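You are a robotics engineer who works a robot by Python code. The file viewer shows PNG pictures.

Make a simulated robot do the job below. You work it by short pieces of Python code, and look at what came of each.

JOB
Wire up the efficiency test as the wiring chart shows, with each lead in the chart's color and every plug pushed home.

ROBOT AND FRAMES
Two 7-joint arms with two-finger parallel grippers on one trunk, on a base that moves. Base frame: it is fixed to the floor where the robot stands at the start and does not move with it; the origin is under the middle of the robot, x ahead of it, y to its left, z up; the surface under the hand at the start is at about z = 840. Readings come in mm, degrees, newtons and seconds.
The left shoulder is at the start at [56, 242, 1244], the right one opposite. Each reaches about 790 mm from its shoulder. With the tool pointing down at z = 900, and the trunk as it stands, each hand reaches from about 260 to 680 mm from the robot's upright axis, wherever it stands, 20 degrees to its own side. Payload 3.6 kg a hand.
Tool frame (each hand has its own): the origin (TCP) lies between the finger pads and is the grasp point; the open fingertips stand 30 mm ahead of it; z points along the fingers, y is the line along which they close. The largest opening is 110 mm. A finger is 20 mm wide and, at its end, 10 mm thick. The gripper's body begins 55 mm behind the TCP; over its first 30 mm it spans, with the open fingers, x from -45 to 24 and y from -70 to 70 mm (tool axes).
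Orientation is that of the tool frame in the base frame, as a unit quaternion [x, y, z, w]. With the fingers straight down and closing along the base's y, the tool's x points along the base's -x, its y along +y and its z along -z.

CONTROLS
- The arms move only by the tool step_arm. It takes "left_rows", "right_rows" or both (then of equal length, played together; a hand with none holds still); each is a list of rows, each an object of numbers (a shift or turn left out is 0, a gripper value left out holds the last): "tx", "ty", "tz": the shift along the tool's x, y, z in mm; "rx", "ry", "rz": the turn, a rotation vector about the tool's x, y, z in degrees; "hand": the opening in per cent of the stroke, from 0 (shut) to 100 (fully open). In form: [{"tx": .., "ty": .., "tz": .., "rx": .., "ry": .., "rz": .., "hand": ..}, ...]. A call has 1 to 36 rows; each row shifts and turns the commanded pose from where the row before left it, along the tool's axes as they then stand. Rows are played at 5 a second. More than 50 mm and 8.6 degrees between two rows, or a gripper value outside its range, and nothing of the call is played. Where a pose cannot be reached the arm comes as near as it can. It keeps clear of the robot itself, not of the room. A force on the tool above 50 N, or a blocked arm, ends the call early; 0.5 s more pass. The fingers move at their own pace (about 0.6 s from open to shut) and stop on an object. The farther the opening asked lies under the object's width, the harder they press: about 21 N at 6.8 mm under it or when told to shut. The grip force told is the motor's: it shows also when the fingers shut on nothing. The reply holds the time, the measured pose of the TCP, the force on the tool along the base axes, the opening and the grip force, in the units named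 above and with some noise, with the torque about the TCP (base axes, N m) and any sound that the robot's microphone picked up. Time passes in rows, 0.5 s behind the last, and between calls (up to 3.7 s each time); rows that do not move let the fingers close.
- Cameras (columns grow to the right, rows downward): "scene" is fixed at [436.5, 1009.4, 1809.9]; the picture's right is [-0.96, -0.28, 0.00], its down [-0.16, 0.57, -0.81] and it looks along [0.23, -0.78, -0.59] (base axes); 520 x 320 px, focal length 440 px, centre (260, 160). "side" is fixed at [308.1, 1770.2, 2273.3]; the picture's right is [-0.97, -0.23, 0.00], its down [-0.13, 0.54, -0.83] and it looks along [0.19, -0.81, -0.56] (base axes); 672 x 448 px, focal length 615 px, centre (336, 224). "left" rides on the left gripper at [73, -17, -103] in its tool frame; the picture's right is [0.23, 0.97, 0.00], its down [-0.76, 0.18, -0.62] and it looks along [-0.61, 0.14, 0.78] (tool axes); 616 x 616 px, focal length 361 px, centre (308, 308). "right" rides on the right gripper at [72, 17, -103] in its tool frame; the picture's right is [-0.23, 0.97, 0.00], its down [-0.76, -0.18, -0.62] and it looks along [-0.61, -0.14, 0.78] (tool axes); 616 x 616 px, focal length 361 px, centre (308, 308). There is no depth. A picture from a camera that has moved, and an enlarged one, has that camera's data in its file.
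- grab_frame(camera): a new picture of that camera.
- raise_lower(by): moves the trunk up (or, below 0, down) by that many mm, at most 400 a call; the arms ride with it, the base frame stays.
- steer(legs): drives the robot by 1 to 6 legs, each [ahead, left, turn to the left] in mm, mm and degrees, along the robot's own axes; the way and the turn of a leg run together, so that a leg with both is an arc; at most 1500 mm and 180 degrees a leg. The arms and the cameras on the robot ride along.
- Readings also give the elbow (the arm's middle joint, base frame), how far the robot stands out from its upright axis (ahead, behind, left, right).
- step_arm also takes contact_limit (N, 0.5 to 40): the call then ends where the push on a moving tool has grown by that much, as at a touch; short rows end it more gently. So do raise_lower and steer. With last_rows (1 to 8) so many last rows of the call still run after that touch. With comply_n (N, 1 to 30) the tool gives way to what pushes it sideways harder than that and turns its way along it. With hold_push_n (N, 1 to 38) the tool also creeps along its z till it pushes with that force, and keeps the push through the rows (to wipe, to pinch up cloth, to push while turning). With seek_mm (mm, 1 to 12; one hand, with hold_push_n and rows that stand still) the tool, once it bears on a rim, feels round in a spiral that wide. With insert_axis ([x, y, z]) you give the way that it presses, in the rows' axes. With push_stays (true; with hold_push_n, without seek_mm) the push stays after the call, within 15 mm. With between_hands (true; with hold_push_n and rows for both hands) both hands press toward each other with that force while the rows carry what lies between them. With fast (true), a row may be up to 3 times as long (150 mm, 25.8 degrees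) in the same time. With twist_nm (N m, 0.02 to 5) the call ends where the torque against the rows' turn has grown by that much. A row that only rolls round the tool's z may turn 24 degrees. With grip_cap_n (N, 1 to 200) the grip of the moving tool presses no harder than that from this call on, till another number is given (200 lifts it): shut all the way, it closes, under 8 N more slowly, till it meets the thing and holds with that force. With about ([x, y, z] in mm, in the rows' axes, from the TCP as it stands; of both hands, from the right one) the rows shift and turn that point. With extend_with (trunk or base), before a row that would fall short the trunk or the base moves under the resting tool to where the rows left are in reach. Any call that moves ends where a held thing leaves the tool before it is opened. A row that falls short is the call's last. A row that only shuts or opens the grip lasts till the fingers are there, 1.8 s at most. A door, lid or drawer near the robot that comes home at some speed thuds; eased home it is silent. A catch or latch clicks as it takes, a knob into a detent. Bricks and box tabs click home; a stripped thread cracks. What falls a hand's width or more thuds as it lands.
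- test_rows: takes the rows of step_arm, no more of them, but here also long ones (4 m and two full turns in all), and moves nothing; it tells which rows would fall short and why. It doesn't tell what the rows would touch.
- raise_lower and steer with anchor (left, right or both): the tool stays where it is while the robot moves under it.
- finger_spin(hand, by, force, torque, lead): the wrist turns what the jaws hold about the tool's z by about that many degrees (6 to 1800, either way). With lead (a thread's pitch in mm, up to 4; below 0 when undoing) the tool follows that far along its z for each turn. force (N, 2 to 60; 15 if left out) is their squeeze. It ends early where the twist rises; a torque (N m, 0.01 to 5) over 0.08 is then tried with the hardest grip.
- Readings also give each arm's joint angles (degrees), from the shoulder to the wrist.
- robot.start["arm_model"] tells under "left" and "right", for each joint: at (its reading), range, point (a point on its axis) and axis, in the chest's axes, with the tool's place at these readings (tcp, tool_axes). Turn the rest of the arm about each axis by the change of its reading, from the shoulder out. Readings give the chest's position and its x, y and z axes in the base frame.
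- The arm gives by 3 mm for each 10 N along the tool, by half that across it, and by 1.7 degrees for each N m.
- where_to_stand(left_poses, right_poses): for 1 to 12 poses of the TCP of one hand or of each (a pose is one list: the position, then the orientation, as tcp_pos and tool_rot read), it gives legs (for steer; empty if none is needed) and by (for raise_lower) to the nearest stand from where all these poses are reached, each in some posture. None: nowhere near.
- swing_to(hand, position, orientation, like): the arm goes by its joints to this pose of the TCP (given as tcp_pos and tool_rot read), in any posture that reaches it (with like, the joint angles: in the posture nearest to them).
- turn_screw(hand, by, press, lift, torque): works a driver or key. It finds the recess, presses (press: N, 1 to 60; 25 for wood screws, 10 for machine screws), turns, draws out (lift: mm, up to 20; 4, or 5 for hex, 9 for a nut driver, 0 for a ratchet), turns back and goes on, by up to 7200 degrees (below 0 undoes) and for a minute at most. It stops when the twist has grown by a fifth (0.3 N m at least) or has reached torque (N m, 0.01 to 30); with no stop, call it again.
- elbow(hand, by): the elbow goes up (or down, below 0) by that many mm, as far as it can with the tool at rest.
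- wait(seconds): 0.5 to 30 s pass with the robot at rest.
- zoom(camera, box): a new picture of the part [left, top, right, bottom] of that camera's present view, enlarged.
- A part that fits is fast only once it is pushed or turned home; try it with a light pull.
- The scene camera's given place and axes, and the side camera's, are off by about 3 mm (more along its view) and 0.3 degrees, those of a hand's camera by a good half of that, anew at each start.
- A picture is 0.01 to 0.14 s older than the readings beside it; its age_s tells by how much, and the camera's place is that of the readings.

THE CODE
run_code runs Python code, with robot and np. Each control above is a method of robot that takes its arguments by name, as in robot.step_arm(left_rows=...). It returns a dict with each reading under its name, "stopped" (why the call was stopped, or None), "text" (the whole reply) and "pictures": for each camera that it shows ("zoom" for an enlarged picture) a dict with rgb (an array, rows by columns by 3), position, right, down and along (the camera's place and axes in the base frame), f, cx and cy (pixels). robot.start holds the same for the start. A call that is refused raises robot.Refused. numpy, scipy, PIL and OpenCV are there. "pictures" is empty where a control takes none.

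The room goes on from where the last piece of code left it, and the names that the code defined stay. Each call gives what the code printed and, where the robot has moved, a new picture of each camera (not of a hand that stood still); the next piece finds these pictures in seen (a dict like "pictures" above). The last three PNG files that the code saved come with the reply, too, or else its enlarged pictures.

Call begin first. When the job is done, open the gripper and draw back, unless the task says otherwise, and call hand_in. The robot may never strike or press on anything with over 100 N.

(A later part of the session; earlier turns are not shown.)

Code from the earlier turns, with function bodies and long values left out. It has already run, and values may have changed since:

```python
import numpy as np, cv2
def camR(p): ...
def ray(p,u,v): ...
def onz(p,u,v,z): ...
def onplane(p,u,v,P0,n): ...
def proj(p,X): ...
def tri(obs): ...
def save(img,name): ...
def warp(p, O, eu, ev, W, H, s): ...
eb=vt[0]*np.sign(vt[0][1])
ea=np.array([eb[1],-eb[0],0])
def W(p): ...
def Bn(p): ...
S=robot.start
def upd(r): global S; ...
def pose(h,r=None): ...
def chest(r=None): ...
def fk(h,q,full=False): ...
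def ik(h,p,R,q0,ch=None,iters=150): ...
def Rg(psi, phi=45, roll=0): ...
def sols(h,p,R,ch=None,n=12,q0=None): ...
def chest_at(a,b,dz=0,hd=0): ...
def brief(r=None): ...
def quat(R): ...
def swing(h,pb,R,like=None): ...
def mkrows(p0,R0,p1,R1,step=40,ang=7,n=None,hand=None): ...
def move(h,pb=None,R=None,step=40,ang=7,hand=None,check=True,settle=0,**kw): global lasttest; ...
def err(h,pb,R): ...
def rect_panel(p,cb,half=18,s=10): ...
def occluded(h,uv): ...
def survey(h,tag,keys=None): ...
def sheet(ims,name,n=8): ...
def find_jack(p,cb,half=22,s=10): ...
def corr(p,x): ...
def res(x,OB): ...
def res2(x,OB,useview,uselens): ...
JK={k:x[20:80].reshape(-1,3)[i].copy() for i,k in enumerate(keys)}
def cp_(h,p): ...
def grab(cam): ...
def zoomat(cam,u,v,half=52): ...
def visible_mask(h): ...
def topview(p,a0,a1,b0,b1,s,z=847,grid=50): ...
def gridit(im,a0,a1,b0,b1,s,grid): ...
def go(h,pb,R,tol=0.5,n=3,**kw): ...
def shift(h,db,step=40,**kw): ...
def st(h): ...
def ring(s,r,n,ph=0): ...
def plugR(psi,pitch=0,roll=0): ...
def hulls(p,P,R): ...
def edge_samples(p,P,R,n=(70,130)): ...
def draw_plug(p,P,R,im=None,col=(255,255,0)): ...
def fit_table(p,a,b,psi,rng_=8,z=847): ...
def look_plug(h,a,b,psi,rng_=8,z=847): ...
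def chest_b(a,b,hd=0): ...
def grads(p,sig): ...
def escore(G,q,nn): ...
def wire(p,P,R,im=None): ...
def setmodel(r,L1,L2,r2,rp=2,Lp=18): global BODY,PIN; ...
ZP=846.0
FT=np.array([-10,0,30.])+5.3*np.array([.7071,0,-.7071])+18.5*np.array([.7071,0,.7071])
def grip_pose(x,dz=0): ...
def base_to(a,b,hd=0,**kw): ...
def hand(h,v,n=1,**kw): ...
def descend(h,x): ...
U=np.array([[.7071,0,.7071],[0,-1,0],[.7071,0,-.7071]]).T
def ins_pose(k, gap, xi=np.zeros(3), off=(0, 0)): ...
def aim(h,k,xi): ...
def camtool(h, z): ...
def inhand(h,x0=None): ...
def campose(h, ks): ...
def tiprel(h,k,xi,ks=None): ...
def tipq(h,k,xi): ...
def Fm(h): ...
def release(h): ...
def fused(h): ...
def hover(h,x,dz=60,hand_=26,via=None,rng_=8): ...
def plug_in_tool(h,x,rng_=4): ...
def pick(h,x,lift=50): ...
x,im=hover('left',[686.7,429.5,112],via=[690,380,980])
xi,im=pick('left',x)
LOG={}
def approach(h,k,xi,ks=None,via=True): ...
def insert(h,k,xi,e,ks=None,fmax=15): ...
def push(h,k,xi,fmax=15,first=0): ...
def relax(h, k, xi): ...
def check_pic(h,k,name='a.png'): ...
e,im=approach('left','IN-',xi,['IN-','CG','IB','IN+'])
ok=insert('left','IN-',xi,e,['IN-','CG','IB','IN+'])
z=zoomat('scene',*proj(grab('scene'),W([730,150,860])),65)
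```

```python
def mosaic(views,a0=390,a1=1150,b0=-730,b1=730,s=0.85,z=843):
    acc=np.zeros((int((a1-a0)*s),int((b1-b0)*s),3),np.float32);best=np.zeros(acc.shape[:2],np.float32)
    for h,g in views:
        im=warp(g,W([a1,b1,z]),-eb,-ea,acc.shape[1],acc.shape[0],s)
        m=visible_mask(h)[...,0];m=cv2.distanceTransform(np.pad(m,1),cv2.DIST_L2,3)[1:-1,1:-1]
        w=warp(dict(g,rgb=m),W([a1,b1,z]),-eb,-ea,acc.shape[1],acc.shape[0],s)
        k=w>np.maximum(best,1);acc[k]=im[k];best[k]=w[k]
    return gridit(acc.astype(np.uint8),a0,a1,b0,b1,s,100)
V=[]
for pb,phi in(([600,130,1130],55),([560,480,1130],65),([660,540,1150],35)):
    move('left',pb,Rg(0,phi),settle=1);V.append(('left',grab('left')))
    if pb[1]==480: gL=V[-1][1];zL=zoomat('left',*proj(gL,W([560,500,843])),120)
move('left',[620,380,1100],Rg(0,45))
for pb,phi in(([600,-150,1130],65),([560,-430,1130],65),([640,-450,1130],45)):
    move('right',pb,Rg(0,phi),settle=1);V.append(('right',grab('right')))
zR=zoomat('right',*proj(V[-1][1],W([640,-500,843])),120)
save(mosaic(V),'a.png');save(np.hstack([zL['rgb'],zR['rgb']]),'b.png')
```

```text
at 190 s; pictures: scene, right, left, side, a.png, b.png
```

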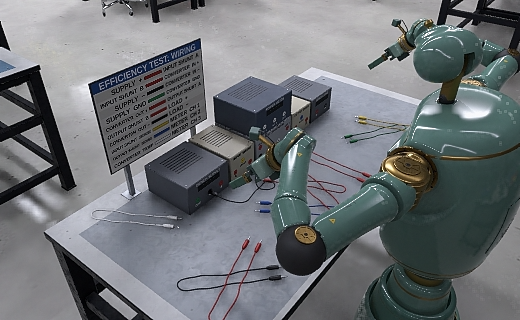

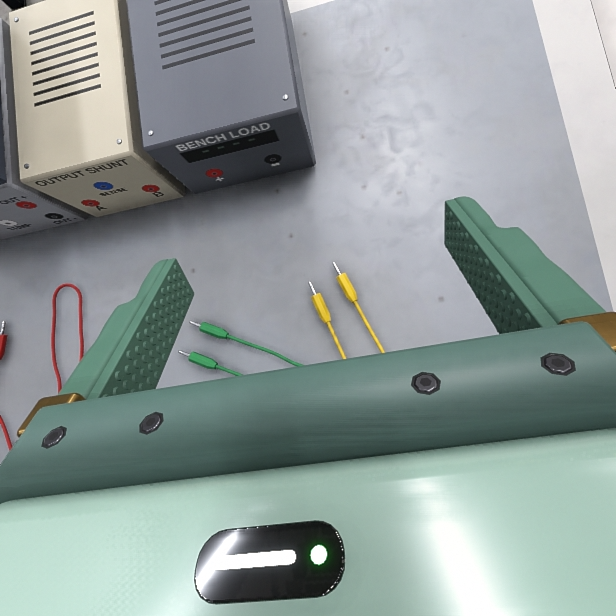

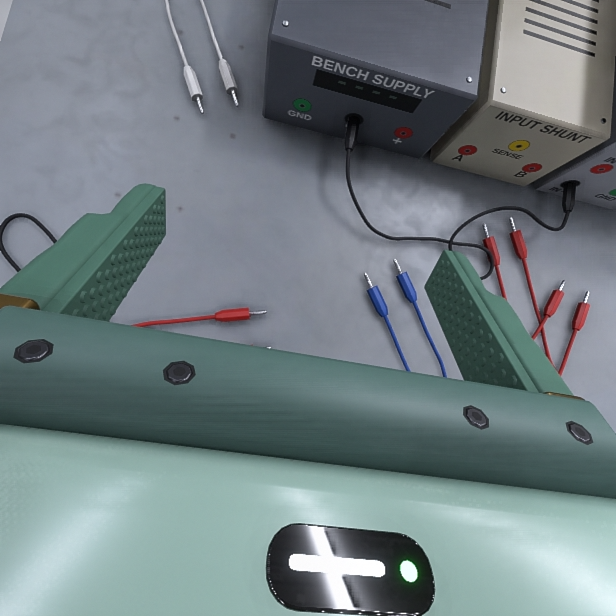

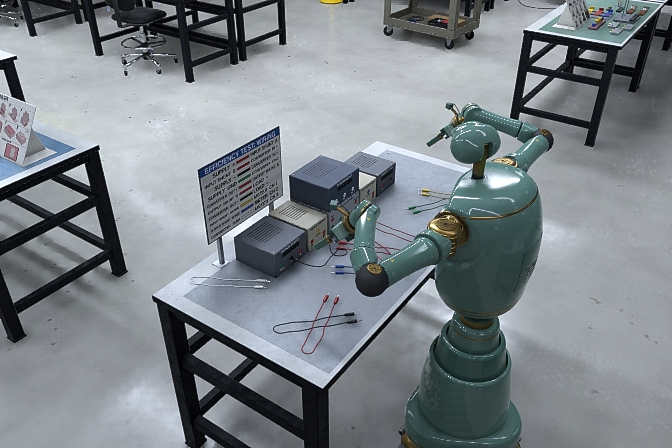

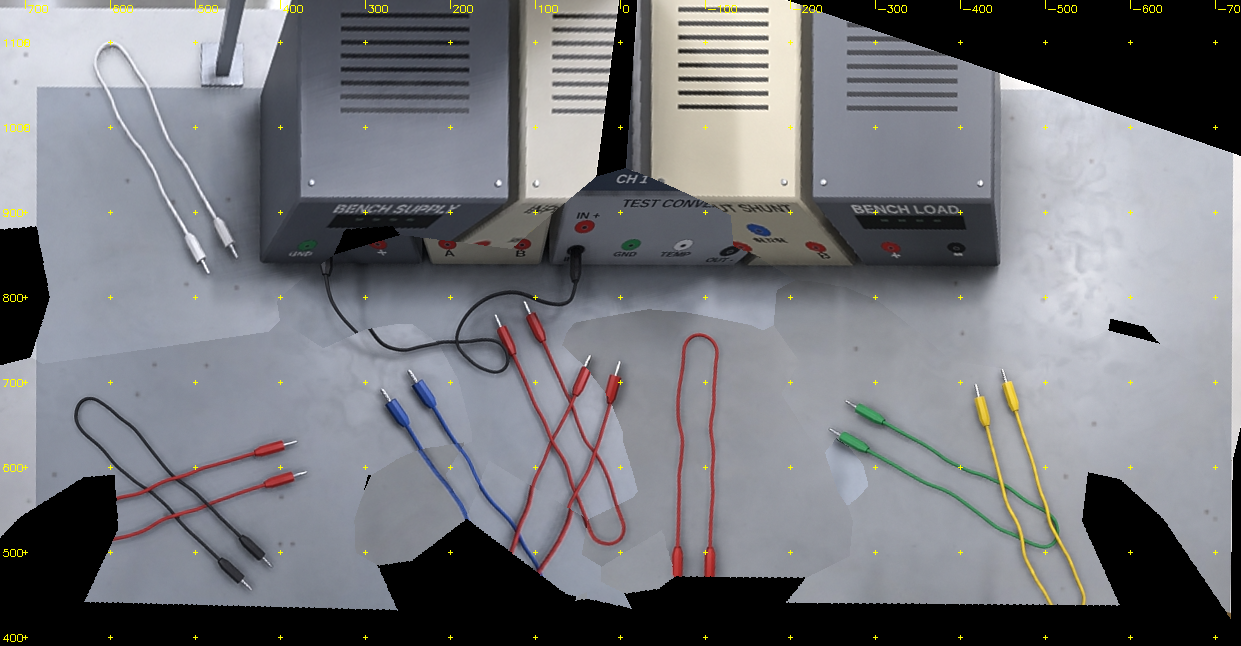

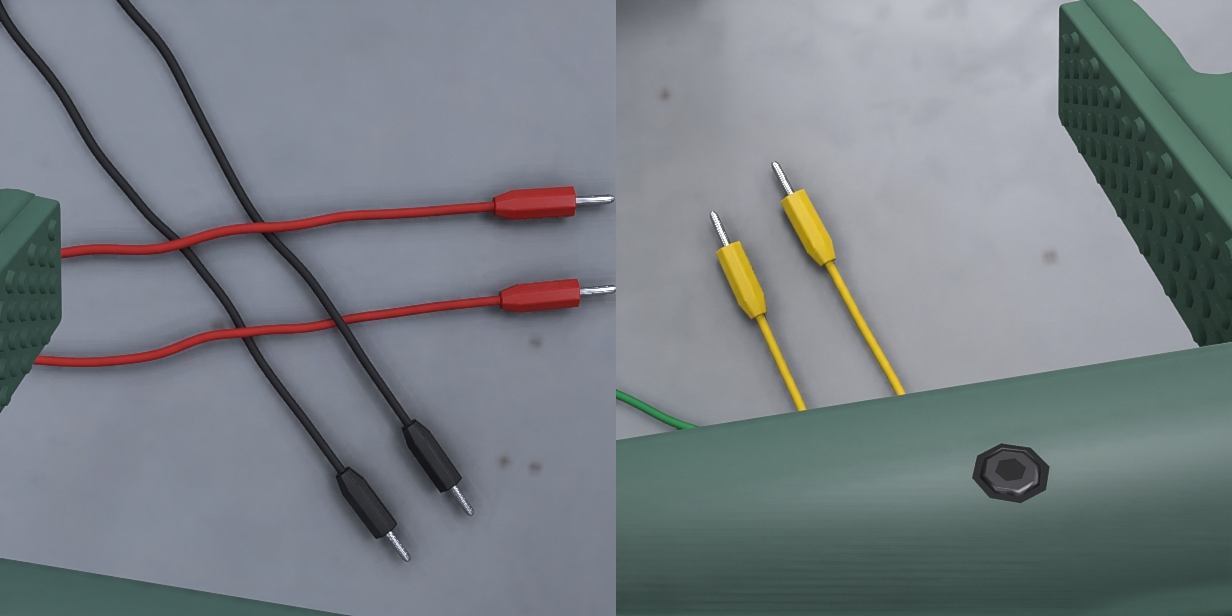

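```python
x,im=hover('right',[708,2,-15],via=[660,-30,1000]);save(im,'a.png');brief()
```

```text
plug [706.2   3.7 -14.1] 0.81
elbow [ 544.1 -245.5 1091.1] [  80.   19.  -95.  112.   71. -126.  -29.]
t 194.3 stopped: None | base [186.9  68.7] 0.0 chest [ 235.8   68.  1194.1]
  left [ 617.9  380.2 1099.7] F [ 0.2 -0.2  0.3] gap 109.9 g 0.0 q [105, 83, -86, 144, 85, -87, -90]
  right [679.6   9.9 929.7] F [-1.2  0.2  0.2] gap 28.5 g 0.0 q [80, 19, -95, 112, 71, -126, -29]
at 194 s; pictures: scene, right, side, a.png
```

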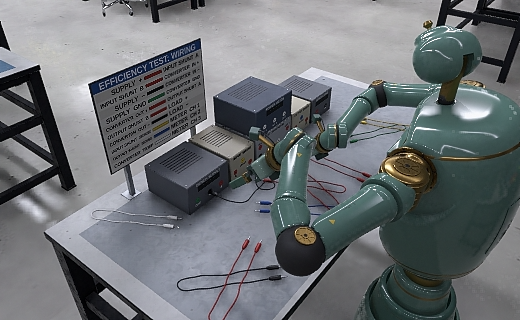

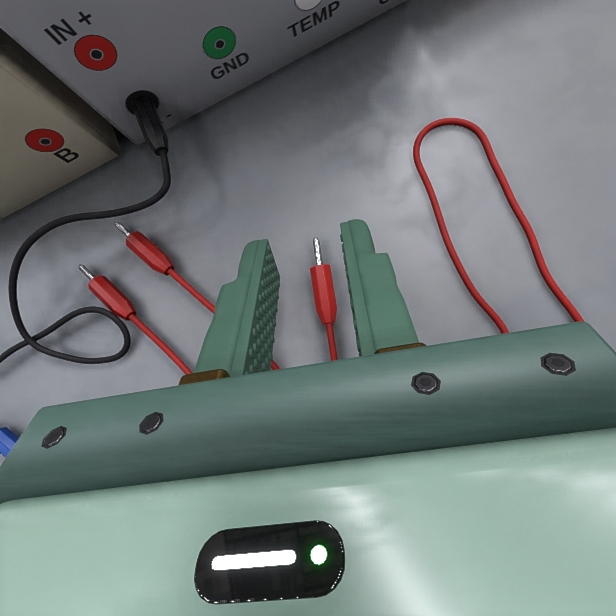

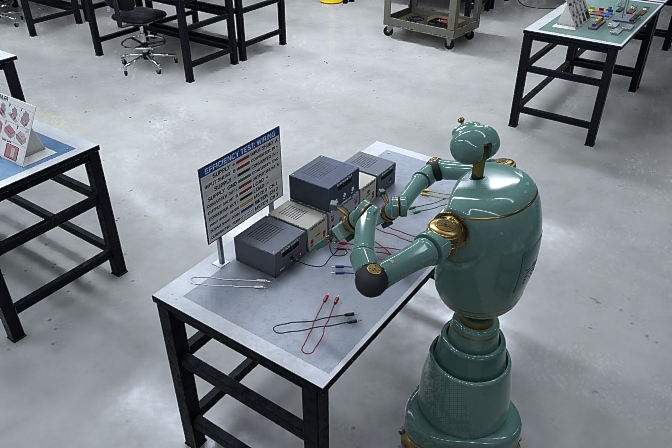

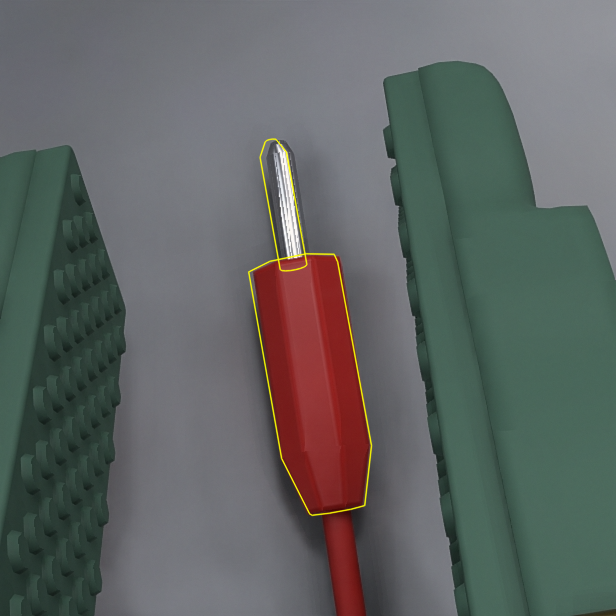

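```python
x[2]-=1
xi,im=pick('right',x,lift=45);xi[2]=-0.2
ks=['OA','OB','OUT-','OS']
e,im2=approach('right','OA',xi,ks);save(np.hstack([im,im2]),'a.png')
z=zoomat('scene',*proj(grab('scene'),W([640,50,850])),75);save(z['rgb'],'b.png')
```

```text
plug [707.1   1.6 -14.4] 0.76
at +12 [  3.6   0.5 -10.7]
STOPPED stopped in row 8 (right hand): the force on the tool changed by as much as was asked; the commanded pose now lies on the row's line, as far along as the tool got
plug [706.3   3.6 -14.6] 0.76
down [ 0.8 -0.1  0.8] 868.3 [-0.5 -0.5  1.6]
gap 10.9 [-0.6 -0.3  0.1]
inhand [ 0.9 -1.3  0.   0.  -0.7] 0.29
gap 10.9 [ 0.2 -0.2  0.4]
inhand [ 1.1 -1.1 -0.2  0.  -1.2] 0.25
tip [-19.8   1.9  -0.6] F [ 0.1 -0.3 -0.4]
at 207 s; pictures: scene, right, side, a.png, b.png
```

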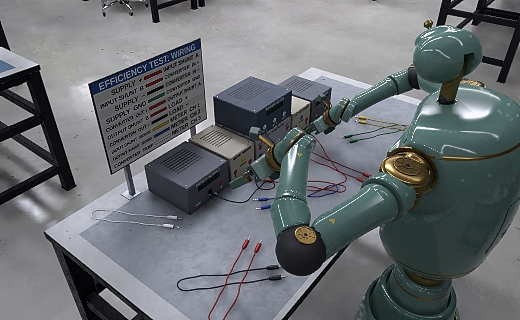

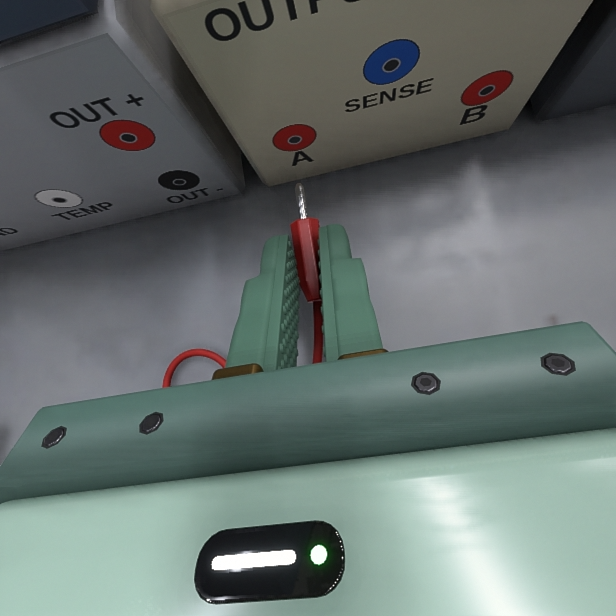

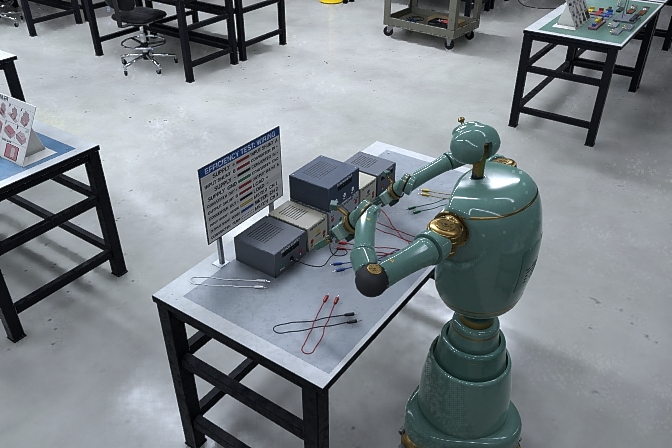

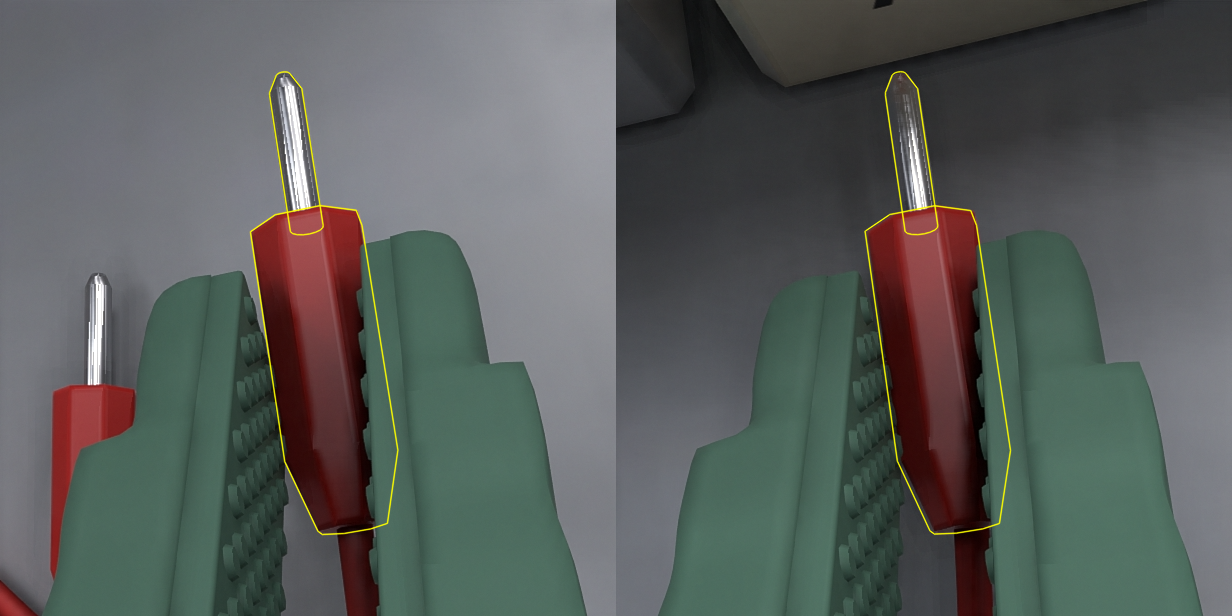

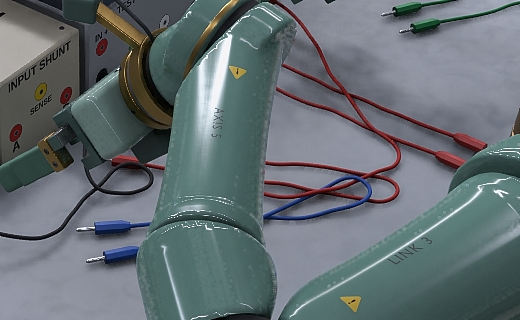

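```python
def tipT(xi): return FT+U@(xi[:3]+[18,18*np.sin(np.radians(xi[4] if len(xi)>4 else 0)),0])
def tiprel(h,k,xi,ks=None):
    p,R,dd=campose(h,ks or [k]);return Bn(p+R@tipT(xi))-JK[k]
def tipq(h,k,xi):
    p,R=pose(h);return Bn(p+R@tipT(xi))-JK[k]
def finish(h,k,xi,ks,e=None):
    if e is None: e=tiprel(h,k,xi,ks)
    ok=insert(h,k,xi,e,ks)
    if ok: relax(h,k,xi);release(h)
    check_pic(h,k);return ok
finish('right','OA',xi,ks)
```

```text
tip [-3.1  0.9 -0.7]
tip [-3.1 -0.6  0.6]
tip [-2.7  0.2 -0.4]
-2.1 [-0.3  0.3 -0.2]  | -0.5 [-1.3  0.1  0.5]  | -0.5 [-4.5  0.3 -0.8]  | -1.6 [-9.3 -0.6 -0.7]  | 
BLOCKED at the rim
at 215 s; pictures: scene, right, side, a.png
```

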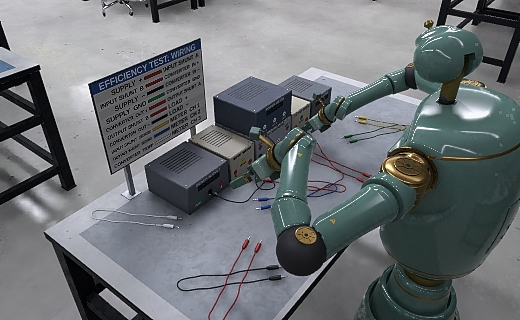

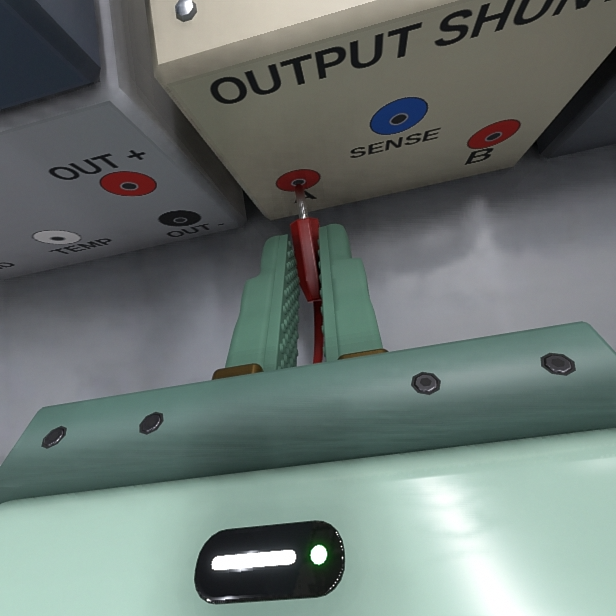

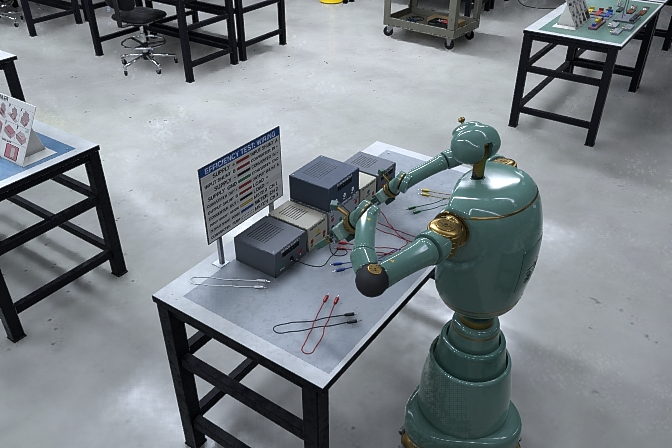

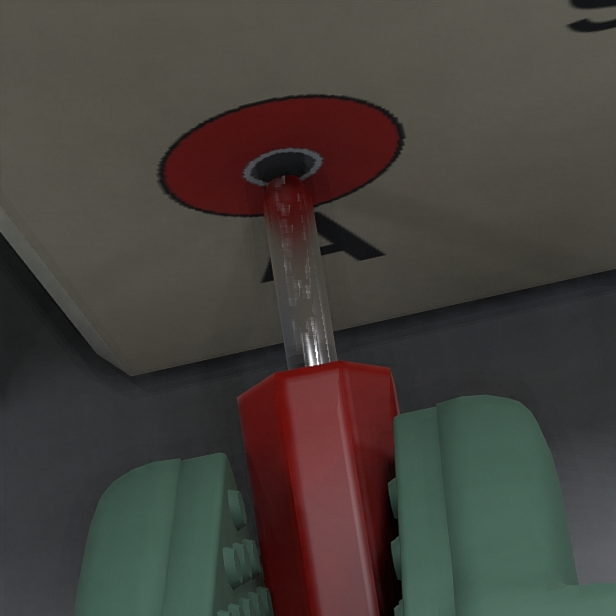

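```python
g=grab('right');z=zoomat('right',*proj(g,W(JK['OA']-[12,0,0])),56)
for da in(0,0.7):
    P0=W(JK['OA']-[da,0,0]);print(da,Bn(onplane(z,285,180,P0,ea))-Bn(onplane(z,283.5,167,W(JK['OA']),ea)))
print(tiprel('right','OA',xi,ks[1:]+ks[:1]),tipq('right','OA',xi))
shift('right',[-7,0,0],step=2,settle=2);print(Fm('right'))
x2,im,_=inhand('right',xi)
xi[2]=-2.3
finish('right','OA',xi,ks)
```

```text
0 [ 0.   0.3 -2.2]
0.7 [-0.7  0.1 -0.8]
[-0.2  0.1 -0.8] [-1.6 -0.1 -1.2]
[-0.2 -0.1  0.2]
inhand [ 1.  -1.2 -0.2  0.  -0.7] 0.28
tip [-4.4  1.   0.3]
no OUT- 0.82
tip [-5.4 -0.2  0.3]
-2.0 [-0.5 -0.   0.1]  | -0.2 [-0.2 -0.  -0.3]  | 3.0 [-0.9  0.4 -2.1]  | 3.5 [-2.4  0.8 -2. ]  | 5.5 [-3.3  1.1 -1.7]  | 6.2 [-2.5  1.4 -1.6]  | 8.1 [-2.2  0.8 -1.4]  | 9.2 [-3.   0.8 -1.4]  | 11.3 [-4.2  0.3 -1.2]  | 11.9 [-6.4 -0.2 -1.2]  | 11.1 [-8.4 -0.7  0.9]  | 14.9 [-8.1 -0.9  0.2]  | 15.4 [-8.2 -1.2  0.9] snap | 15.2 [-11.1   0.1  -0.7]  | 15.4 [-15.8  -0.8  -0.1]  | 
snap True depth 15.35556536035142
at 237 s; pictures: scene, right, side, a.png
```

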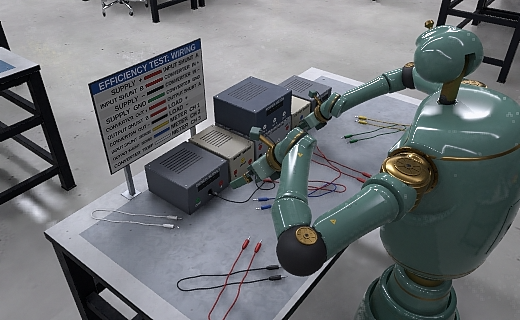

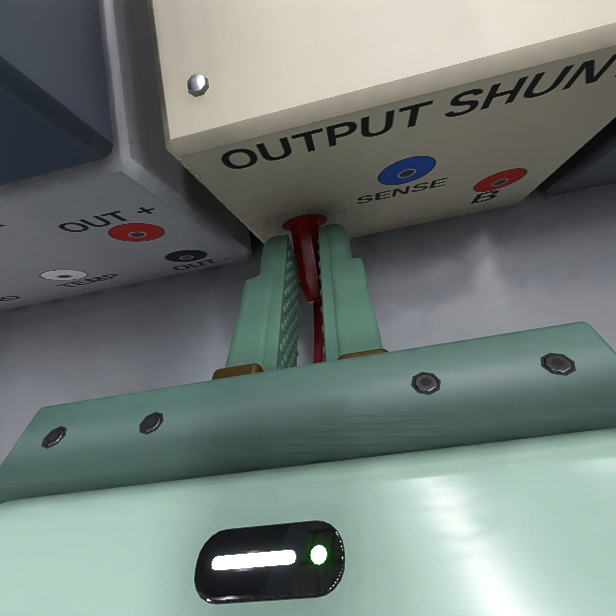

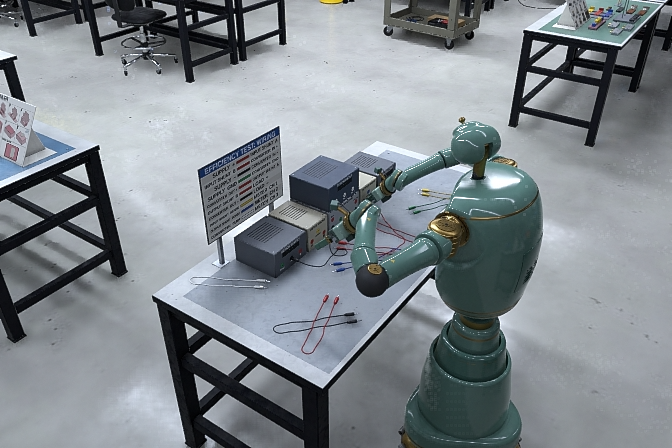

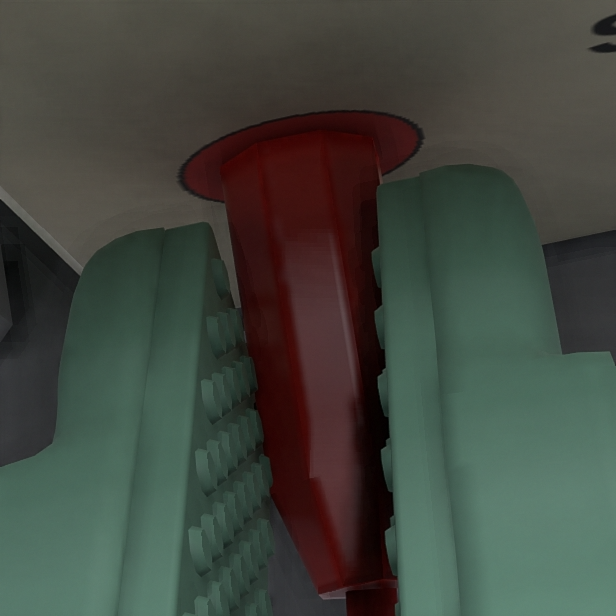

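```python
print(tiprel('right','OA',xi,['OS','OB','OUT+']))
relax('right','OA',xi);print(tiprel('right','OA',xi,['OS','OB','OUT+']));release('right');check_pic('right','OA')
ZOFF={'left':-0.8,'right':-1.5}
import inspect
def push(h,k,xi,fmax=15,first=0):
    snap=False
    if first>0: shift(h,[first,0,0],step=1,contact_limit=3)
    for i in range(22):
        r=shift(h,[1.6,0,0],step=.8,contact_limit=7,settle=2);F=Fm(h);t=Bn(fused(h)[0]+pose(h)[1]@tipT(xi))-JK[k]
        if r.get('heard'): snap=snap or 'snap' in r['heard']
        print('%.1f/%.0f,%.0f,%.0f'%(t[0],*F),r.get('heard') or '',end='| ')
        if t[0]<3.5 and F[0]<-4.2: print('\nBLOCKED at the rim');return False
        if F[0]<-fmax: break
        if t[0]>21: break
        if np.hypot(F[1],F[2])>4 and t[0]>4: shift(h,[0,F[1]*.08,F[2]*.08])
    print('\nsnap',snap,'depth',round(t[0],1));LOG[k]=(snap,round(float(t[0]),1),F)
    return snap and t[0]>15
move('right',[680,-60,1020],Rg(0,50),hand=100,settle=1)
save(topview(grab('right'),480,850,-250,300,1.5,846),'b.png')
```

```text
[17.7 -0.6 -0.3]
pull [ 1.7 -0.4 -1.9] [15.3 -2.3 -0.5]
rest [-0.9  0.2 -1.1] [15.3 -2.3 -0.6]
[17.7 -0.7 -0.3]
at 249 s; pictures: scene, right, side, a.png, b.png
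```

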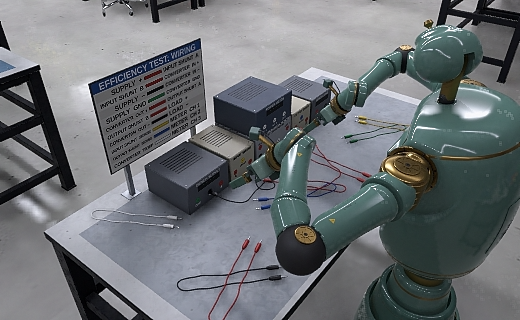

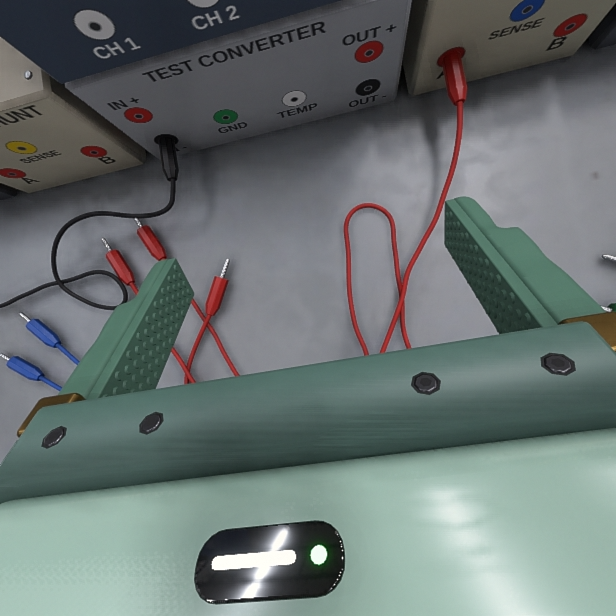

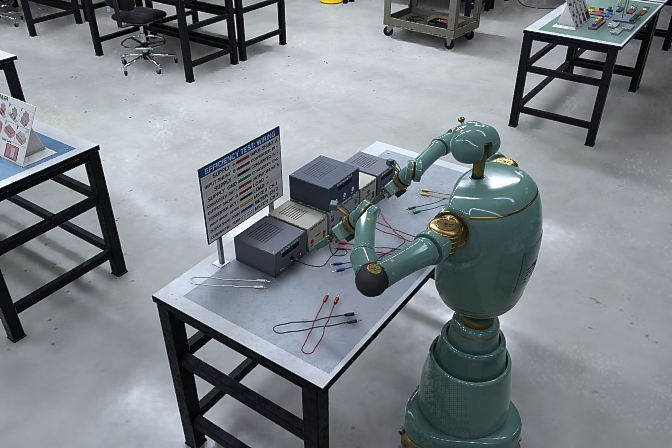

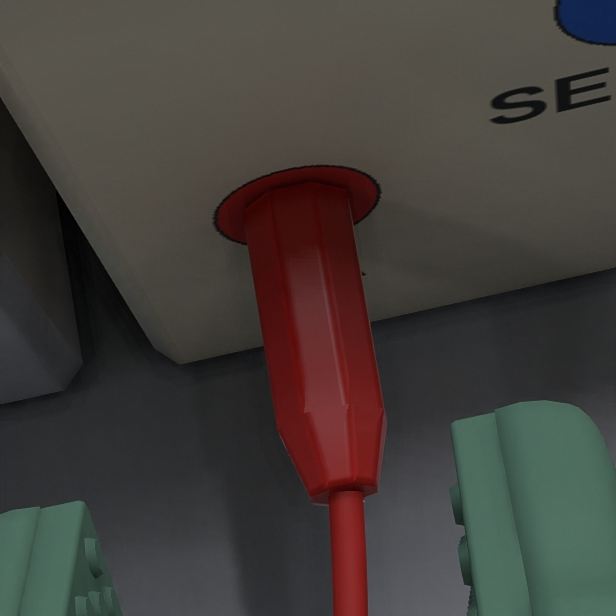

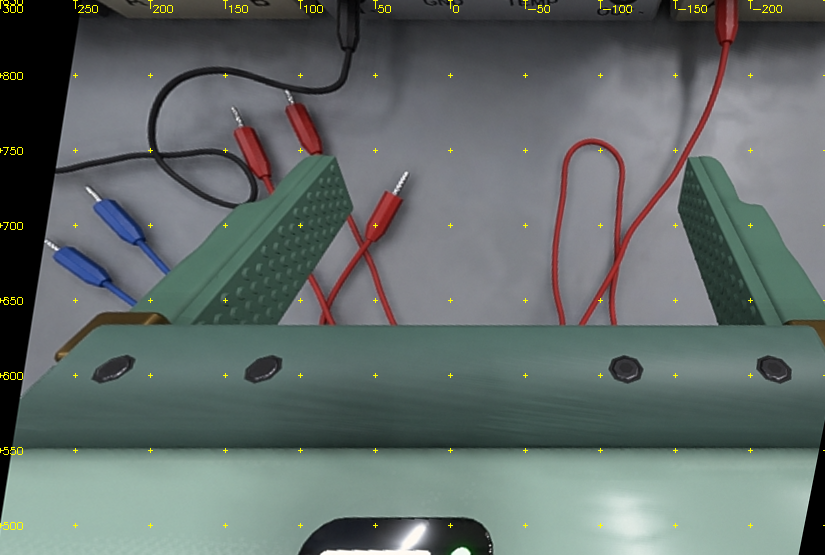

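```python
def place(h,x,xi,open_=26):
    pb,R=grip_pose(x,25);move(h,pb,R,step=15,ang=6)
    pb,R=grip_pose(x,5);move(h,pb,R,step=8,check=False,contact_limit=4)
    shift(h,[0,0,-9],step=1.2,contact_limit=2.0);print('placed at z',Bn(pose(h)[0])[2])
    hand(h,open_,3);shift(h,[0,0,20],step=7);shift(h,[0,0,40],step=20,settle=1)
x,im=hover('right',[720,37,-27]);save(im,'a.png')
```

```text
plug [718.7  37.9 -30. ] 0.81
elbow [ 567.4 -166.7 1151.4] [  91.    4. -107.   96.   86. -123.  -14.]
at 250 s; pictures: scene, right, side, a.png
```

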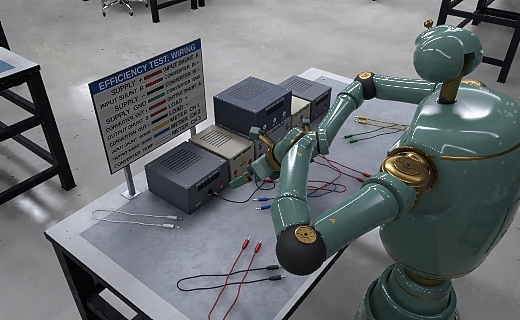

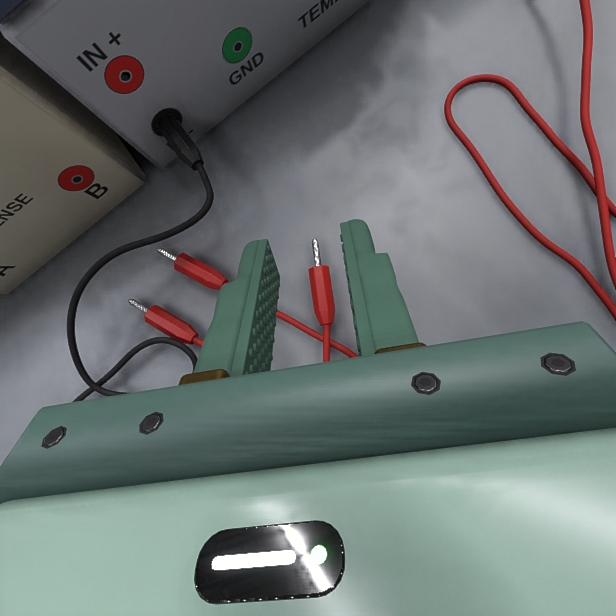

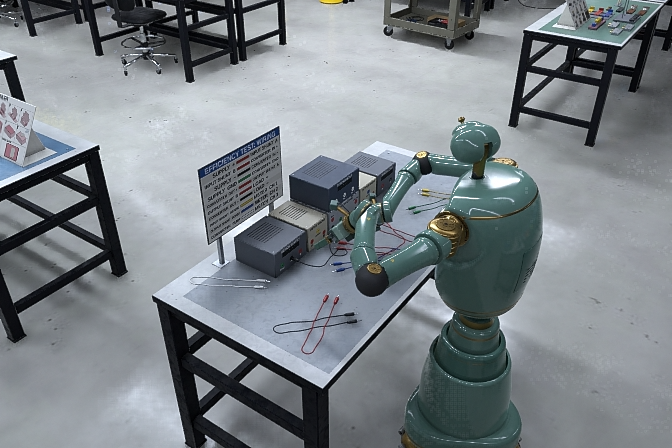

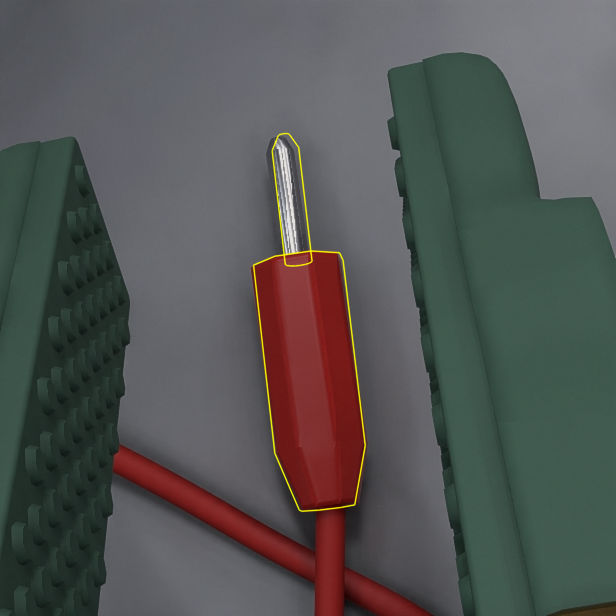

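```python
hand('right',21,2)
xi,im=pick('right',x,lift=25)
place('right',[705,-38,-35],xi)
move('right',[640,-20,1050],Rg(0,55),hand=100,settle=1)
save(topview(grab('right'),480,850,-250,300,1.5,846),'b.png')
move('right',[660,-330,1080],Rg(0,45))
```

```text
plug [719.6  39.3 -28.8] 0.79
at +12 [  1.3   1.5 -12.3]
STOPPED stopped in row 7 (right hand): the force on the tool changed by as much as was asked; the commanded pose now lies on the row's line, as far along as the tool got
plug [718.9  38.9 -28.9] 0.77
down [0.6 0.1 2. ] 868.4 [-0.6 -0.4  0.4]
gap 11.0 [-0.5 -0.5  2.1]
inhand [ 1.1 -1.1  0.   0.  -0.5] 0.29
gap 11.0 [-0.5 -0.6  0. ]
STOPPED stopped in row 8 (right hand): the force on the tool changed by as much as was asked; the commanded pose now lies on the row's line, as far along as the tool got
placed at z 868.0
at 271 s; pictures: scene, right, side, b.png
```

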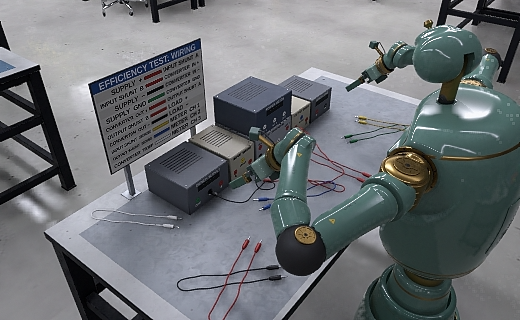

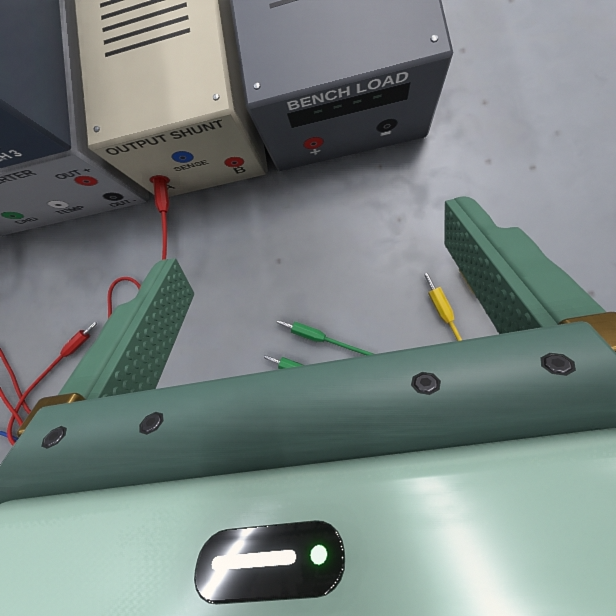

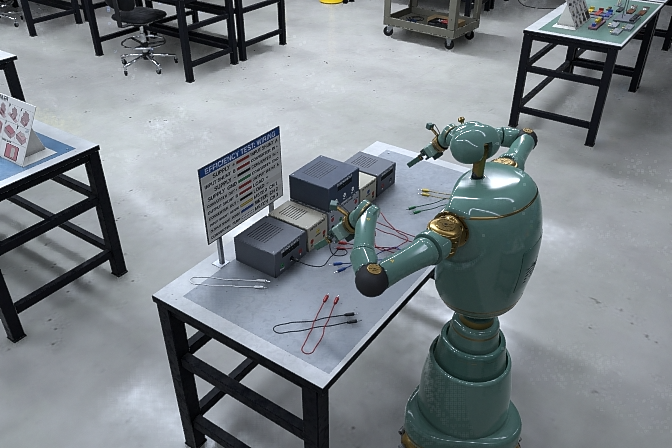

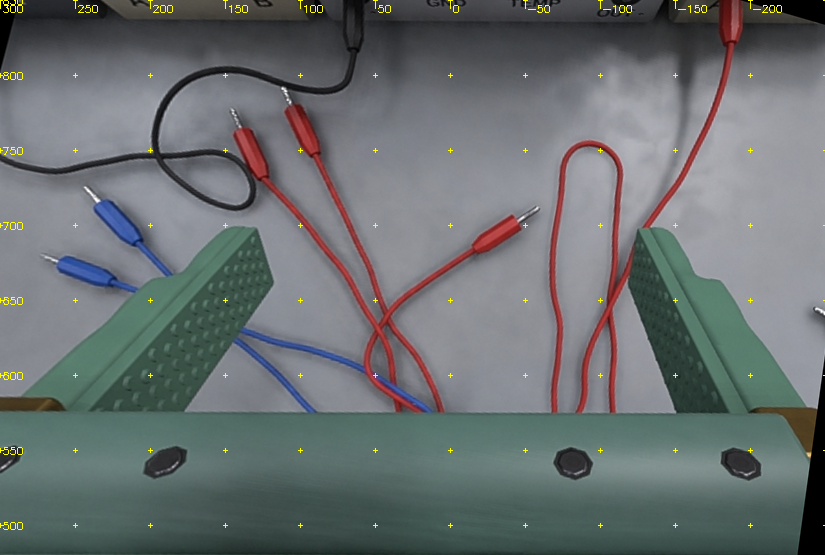

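```python
move('left',[600,60,1060],Rg(0,70),settle=1)
g=grab('left');zt=zoomat('left',*proj(g,W([560,10,843])),90);save(zt['rgb'],'b.png')
x=np.array([777,105,25.]);pb,R=grip_pose(x,50);move('left',pb+[-25,-11,0],R,hand=22,settle=2)
x,im=look_plug('left',*x,z=ZP);save(im,'a.png')
z=zoomat('scene',*proj(grab('scene'),W([770,130,870])),45);save(z['rgb'],'c.png')
```

```text
plug [778.4 105.6  25.5] 0.78
at 275 s; pictures: scene, left, side, b.png, a.png, c.png
```

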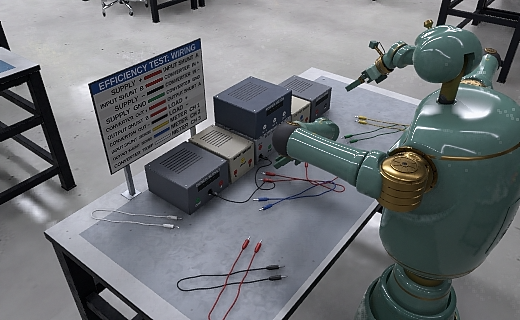

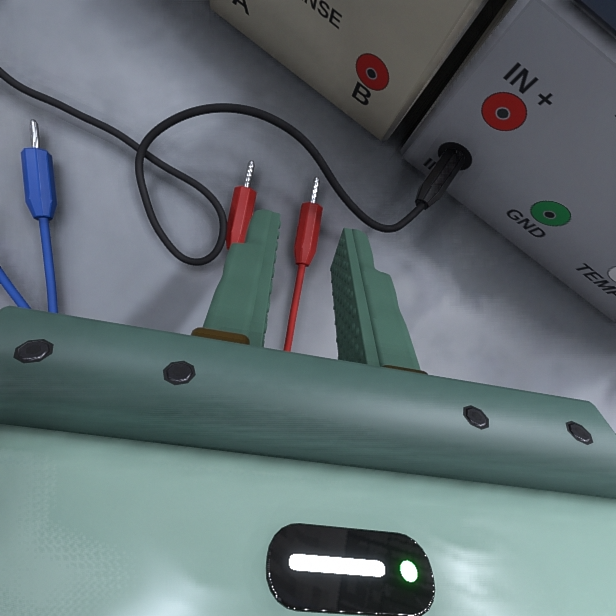

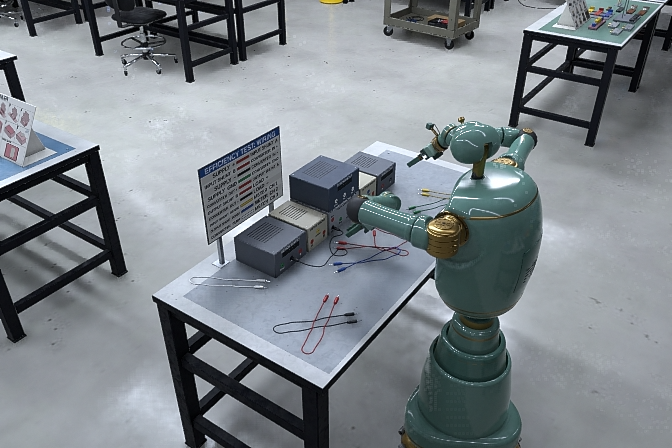

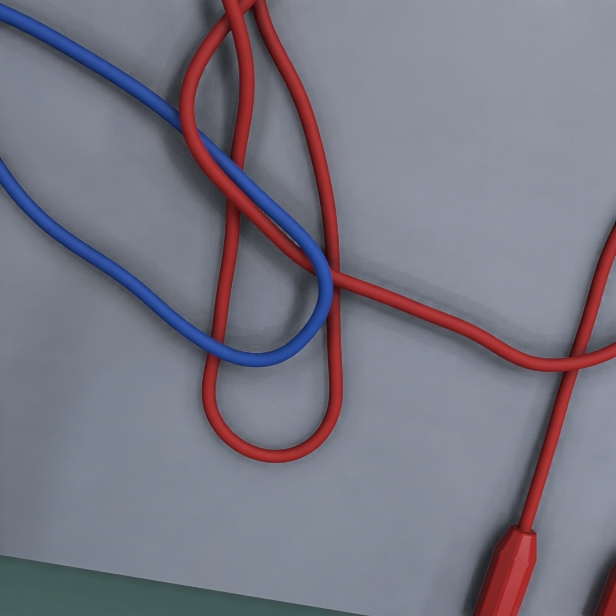

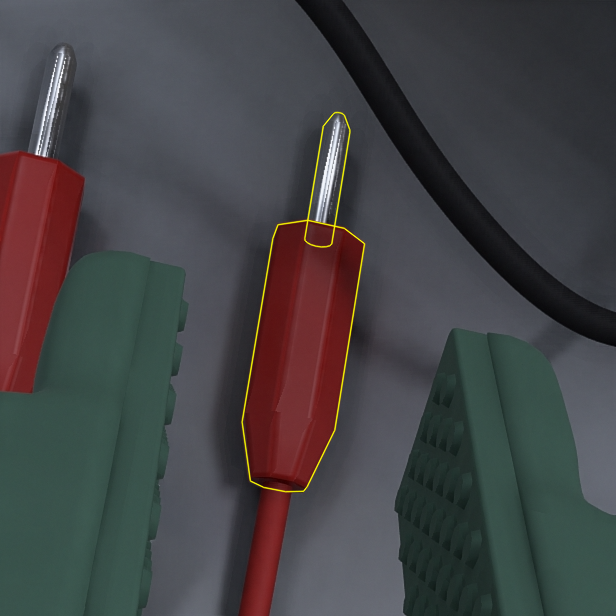

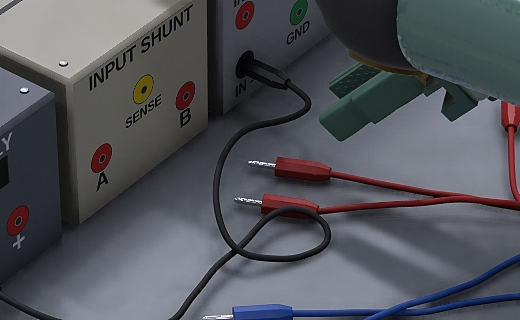

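```python
def pick(h,x,lift=50,back=0):
    pb,R=grip_pose(x,12);r=move(h,pb,R,step=12,contact_limit=5,settle=2)
    if r['stopped']: brief();raise RuntimeError('touch')
    x2,e,Rn,im0=plug_in_tool(h,x);print('at +12',e)
    d=Bn(Rn@U@[e[0],e[1],0]);R2=Rg(x2[2]);p,_=pose(h)
    move(h,Bn(p)+[d[0],d[1],-5],R2,step=4,check=False,contact_limit=4)
    r=robot.step_arm(**{h+'_rows':mkrows(pose(h)[0],pose(h)[1],pose(h)[0]+[0,0,-12],pose(h)[1],1.2)},contact_limit=2.0);upd(r)
    x3,e,Rn,im0=plug_in_tool(h,x2);z=Bn(fused(h)[0])[2];print('down',e,round(z,1),Bn(S[h+'_contact_force']),bool(r['stopped']))
    if z>870.3 or abs(e[0])>3 or abs(e[1])>4: save(im0,'a.png');raise RuntimeError('not placed')
    shift(h,[0,0,0.4]);hand(h,0,3)
    if back: shift(h,[0,0,5],step=3);shift(h,-back*Bn(plugR(x[2])[:,0]),step=6)
    shift(h,[0,0,12],step=4);shift(h,[0,0,lift-12],step=12,settle=1)
    xi,im,_=inhand(h);print('gap',S[h+'_finger_gap'],Bn(S[h+'_contact_force']));xi[2]=ZOFF[h]
    return xi,im
xi,im=pick('left',x,lift=55,back=28)
ks=['IN+','CG','IB','IS']
pb,R=ins_pose('IN+',45,xi);move('left',pb+[0,0,8],R,step=15,ang=5)
e,im2=approach('left','IN+',xi,ks,via=False);save(np.hstack([im,im2]),'a.png')
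z=zoomat('scene',*proj(grab('scene'),W([740,100,870])),55);save(z['rgb'],'c.png')
```

```text
plug [778.4 105.4  25.5] 0.8
at +12 [ -1.2  -0.5 -11.6]
plug [778.9 105.5  25.4] 0.77
down [ 0.4 -0.1  0.4] 868.0 [0.3 1.9 2.2] True
inhand [ 0.4 -0.1  0.   0.   0.2] 0.24
gap 10.9 [-0.  -0.2 -0.1]
inhand [ 0.8  0.1 -0.8  0.   0.1] 0.35
tip [-19.5  -0.5  -1.2] F [ 0.2 -0.3 -0.1]
at 291 s; pictures: scene, left, side, a.png, c.png
```

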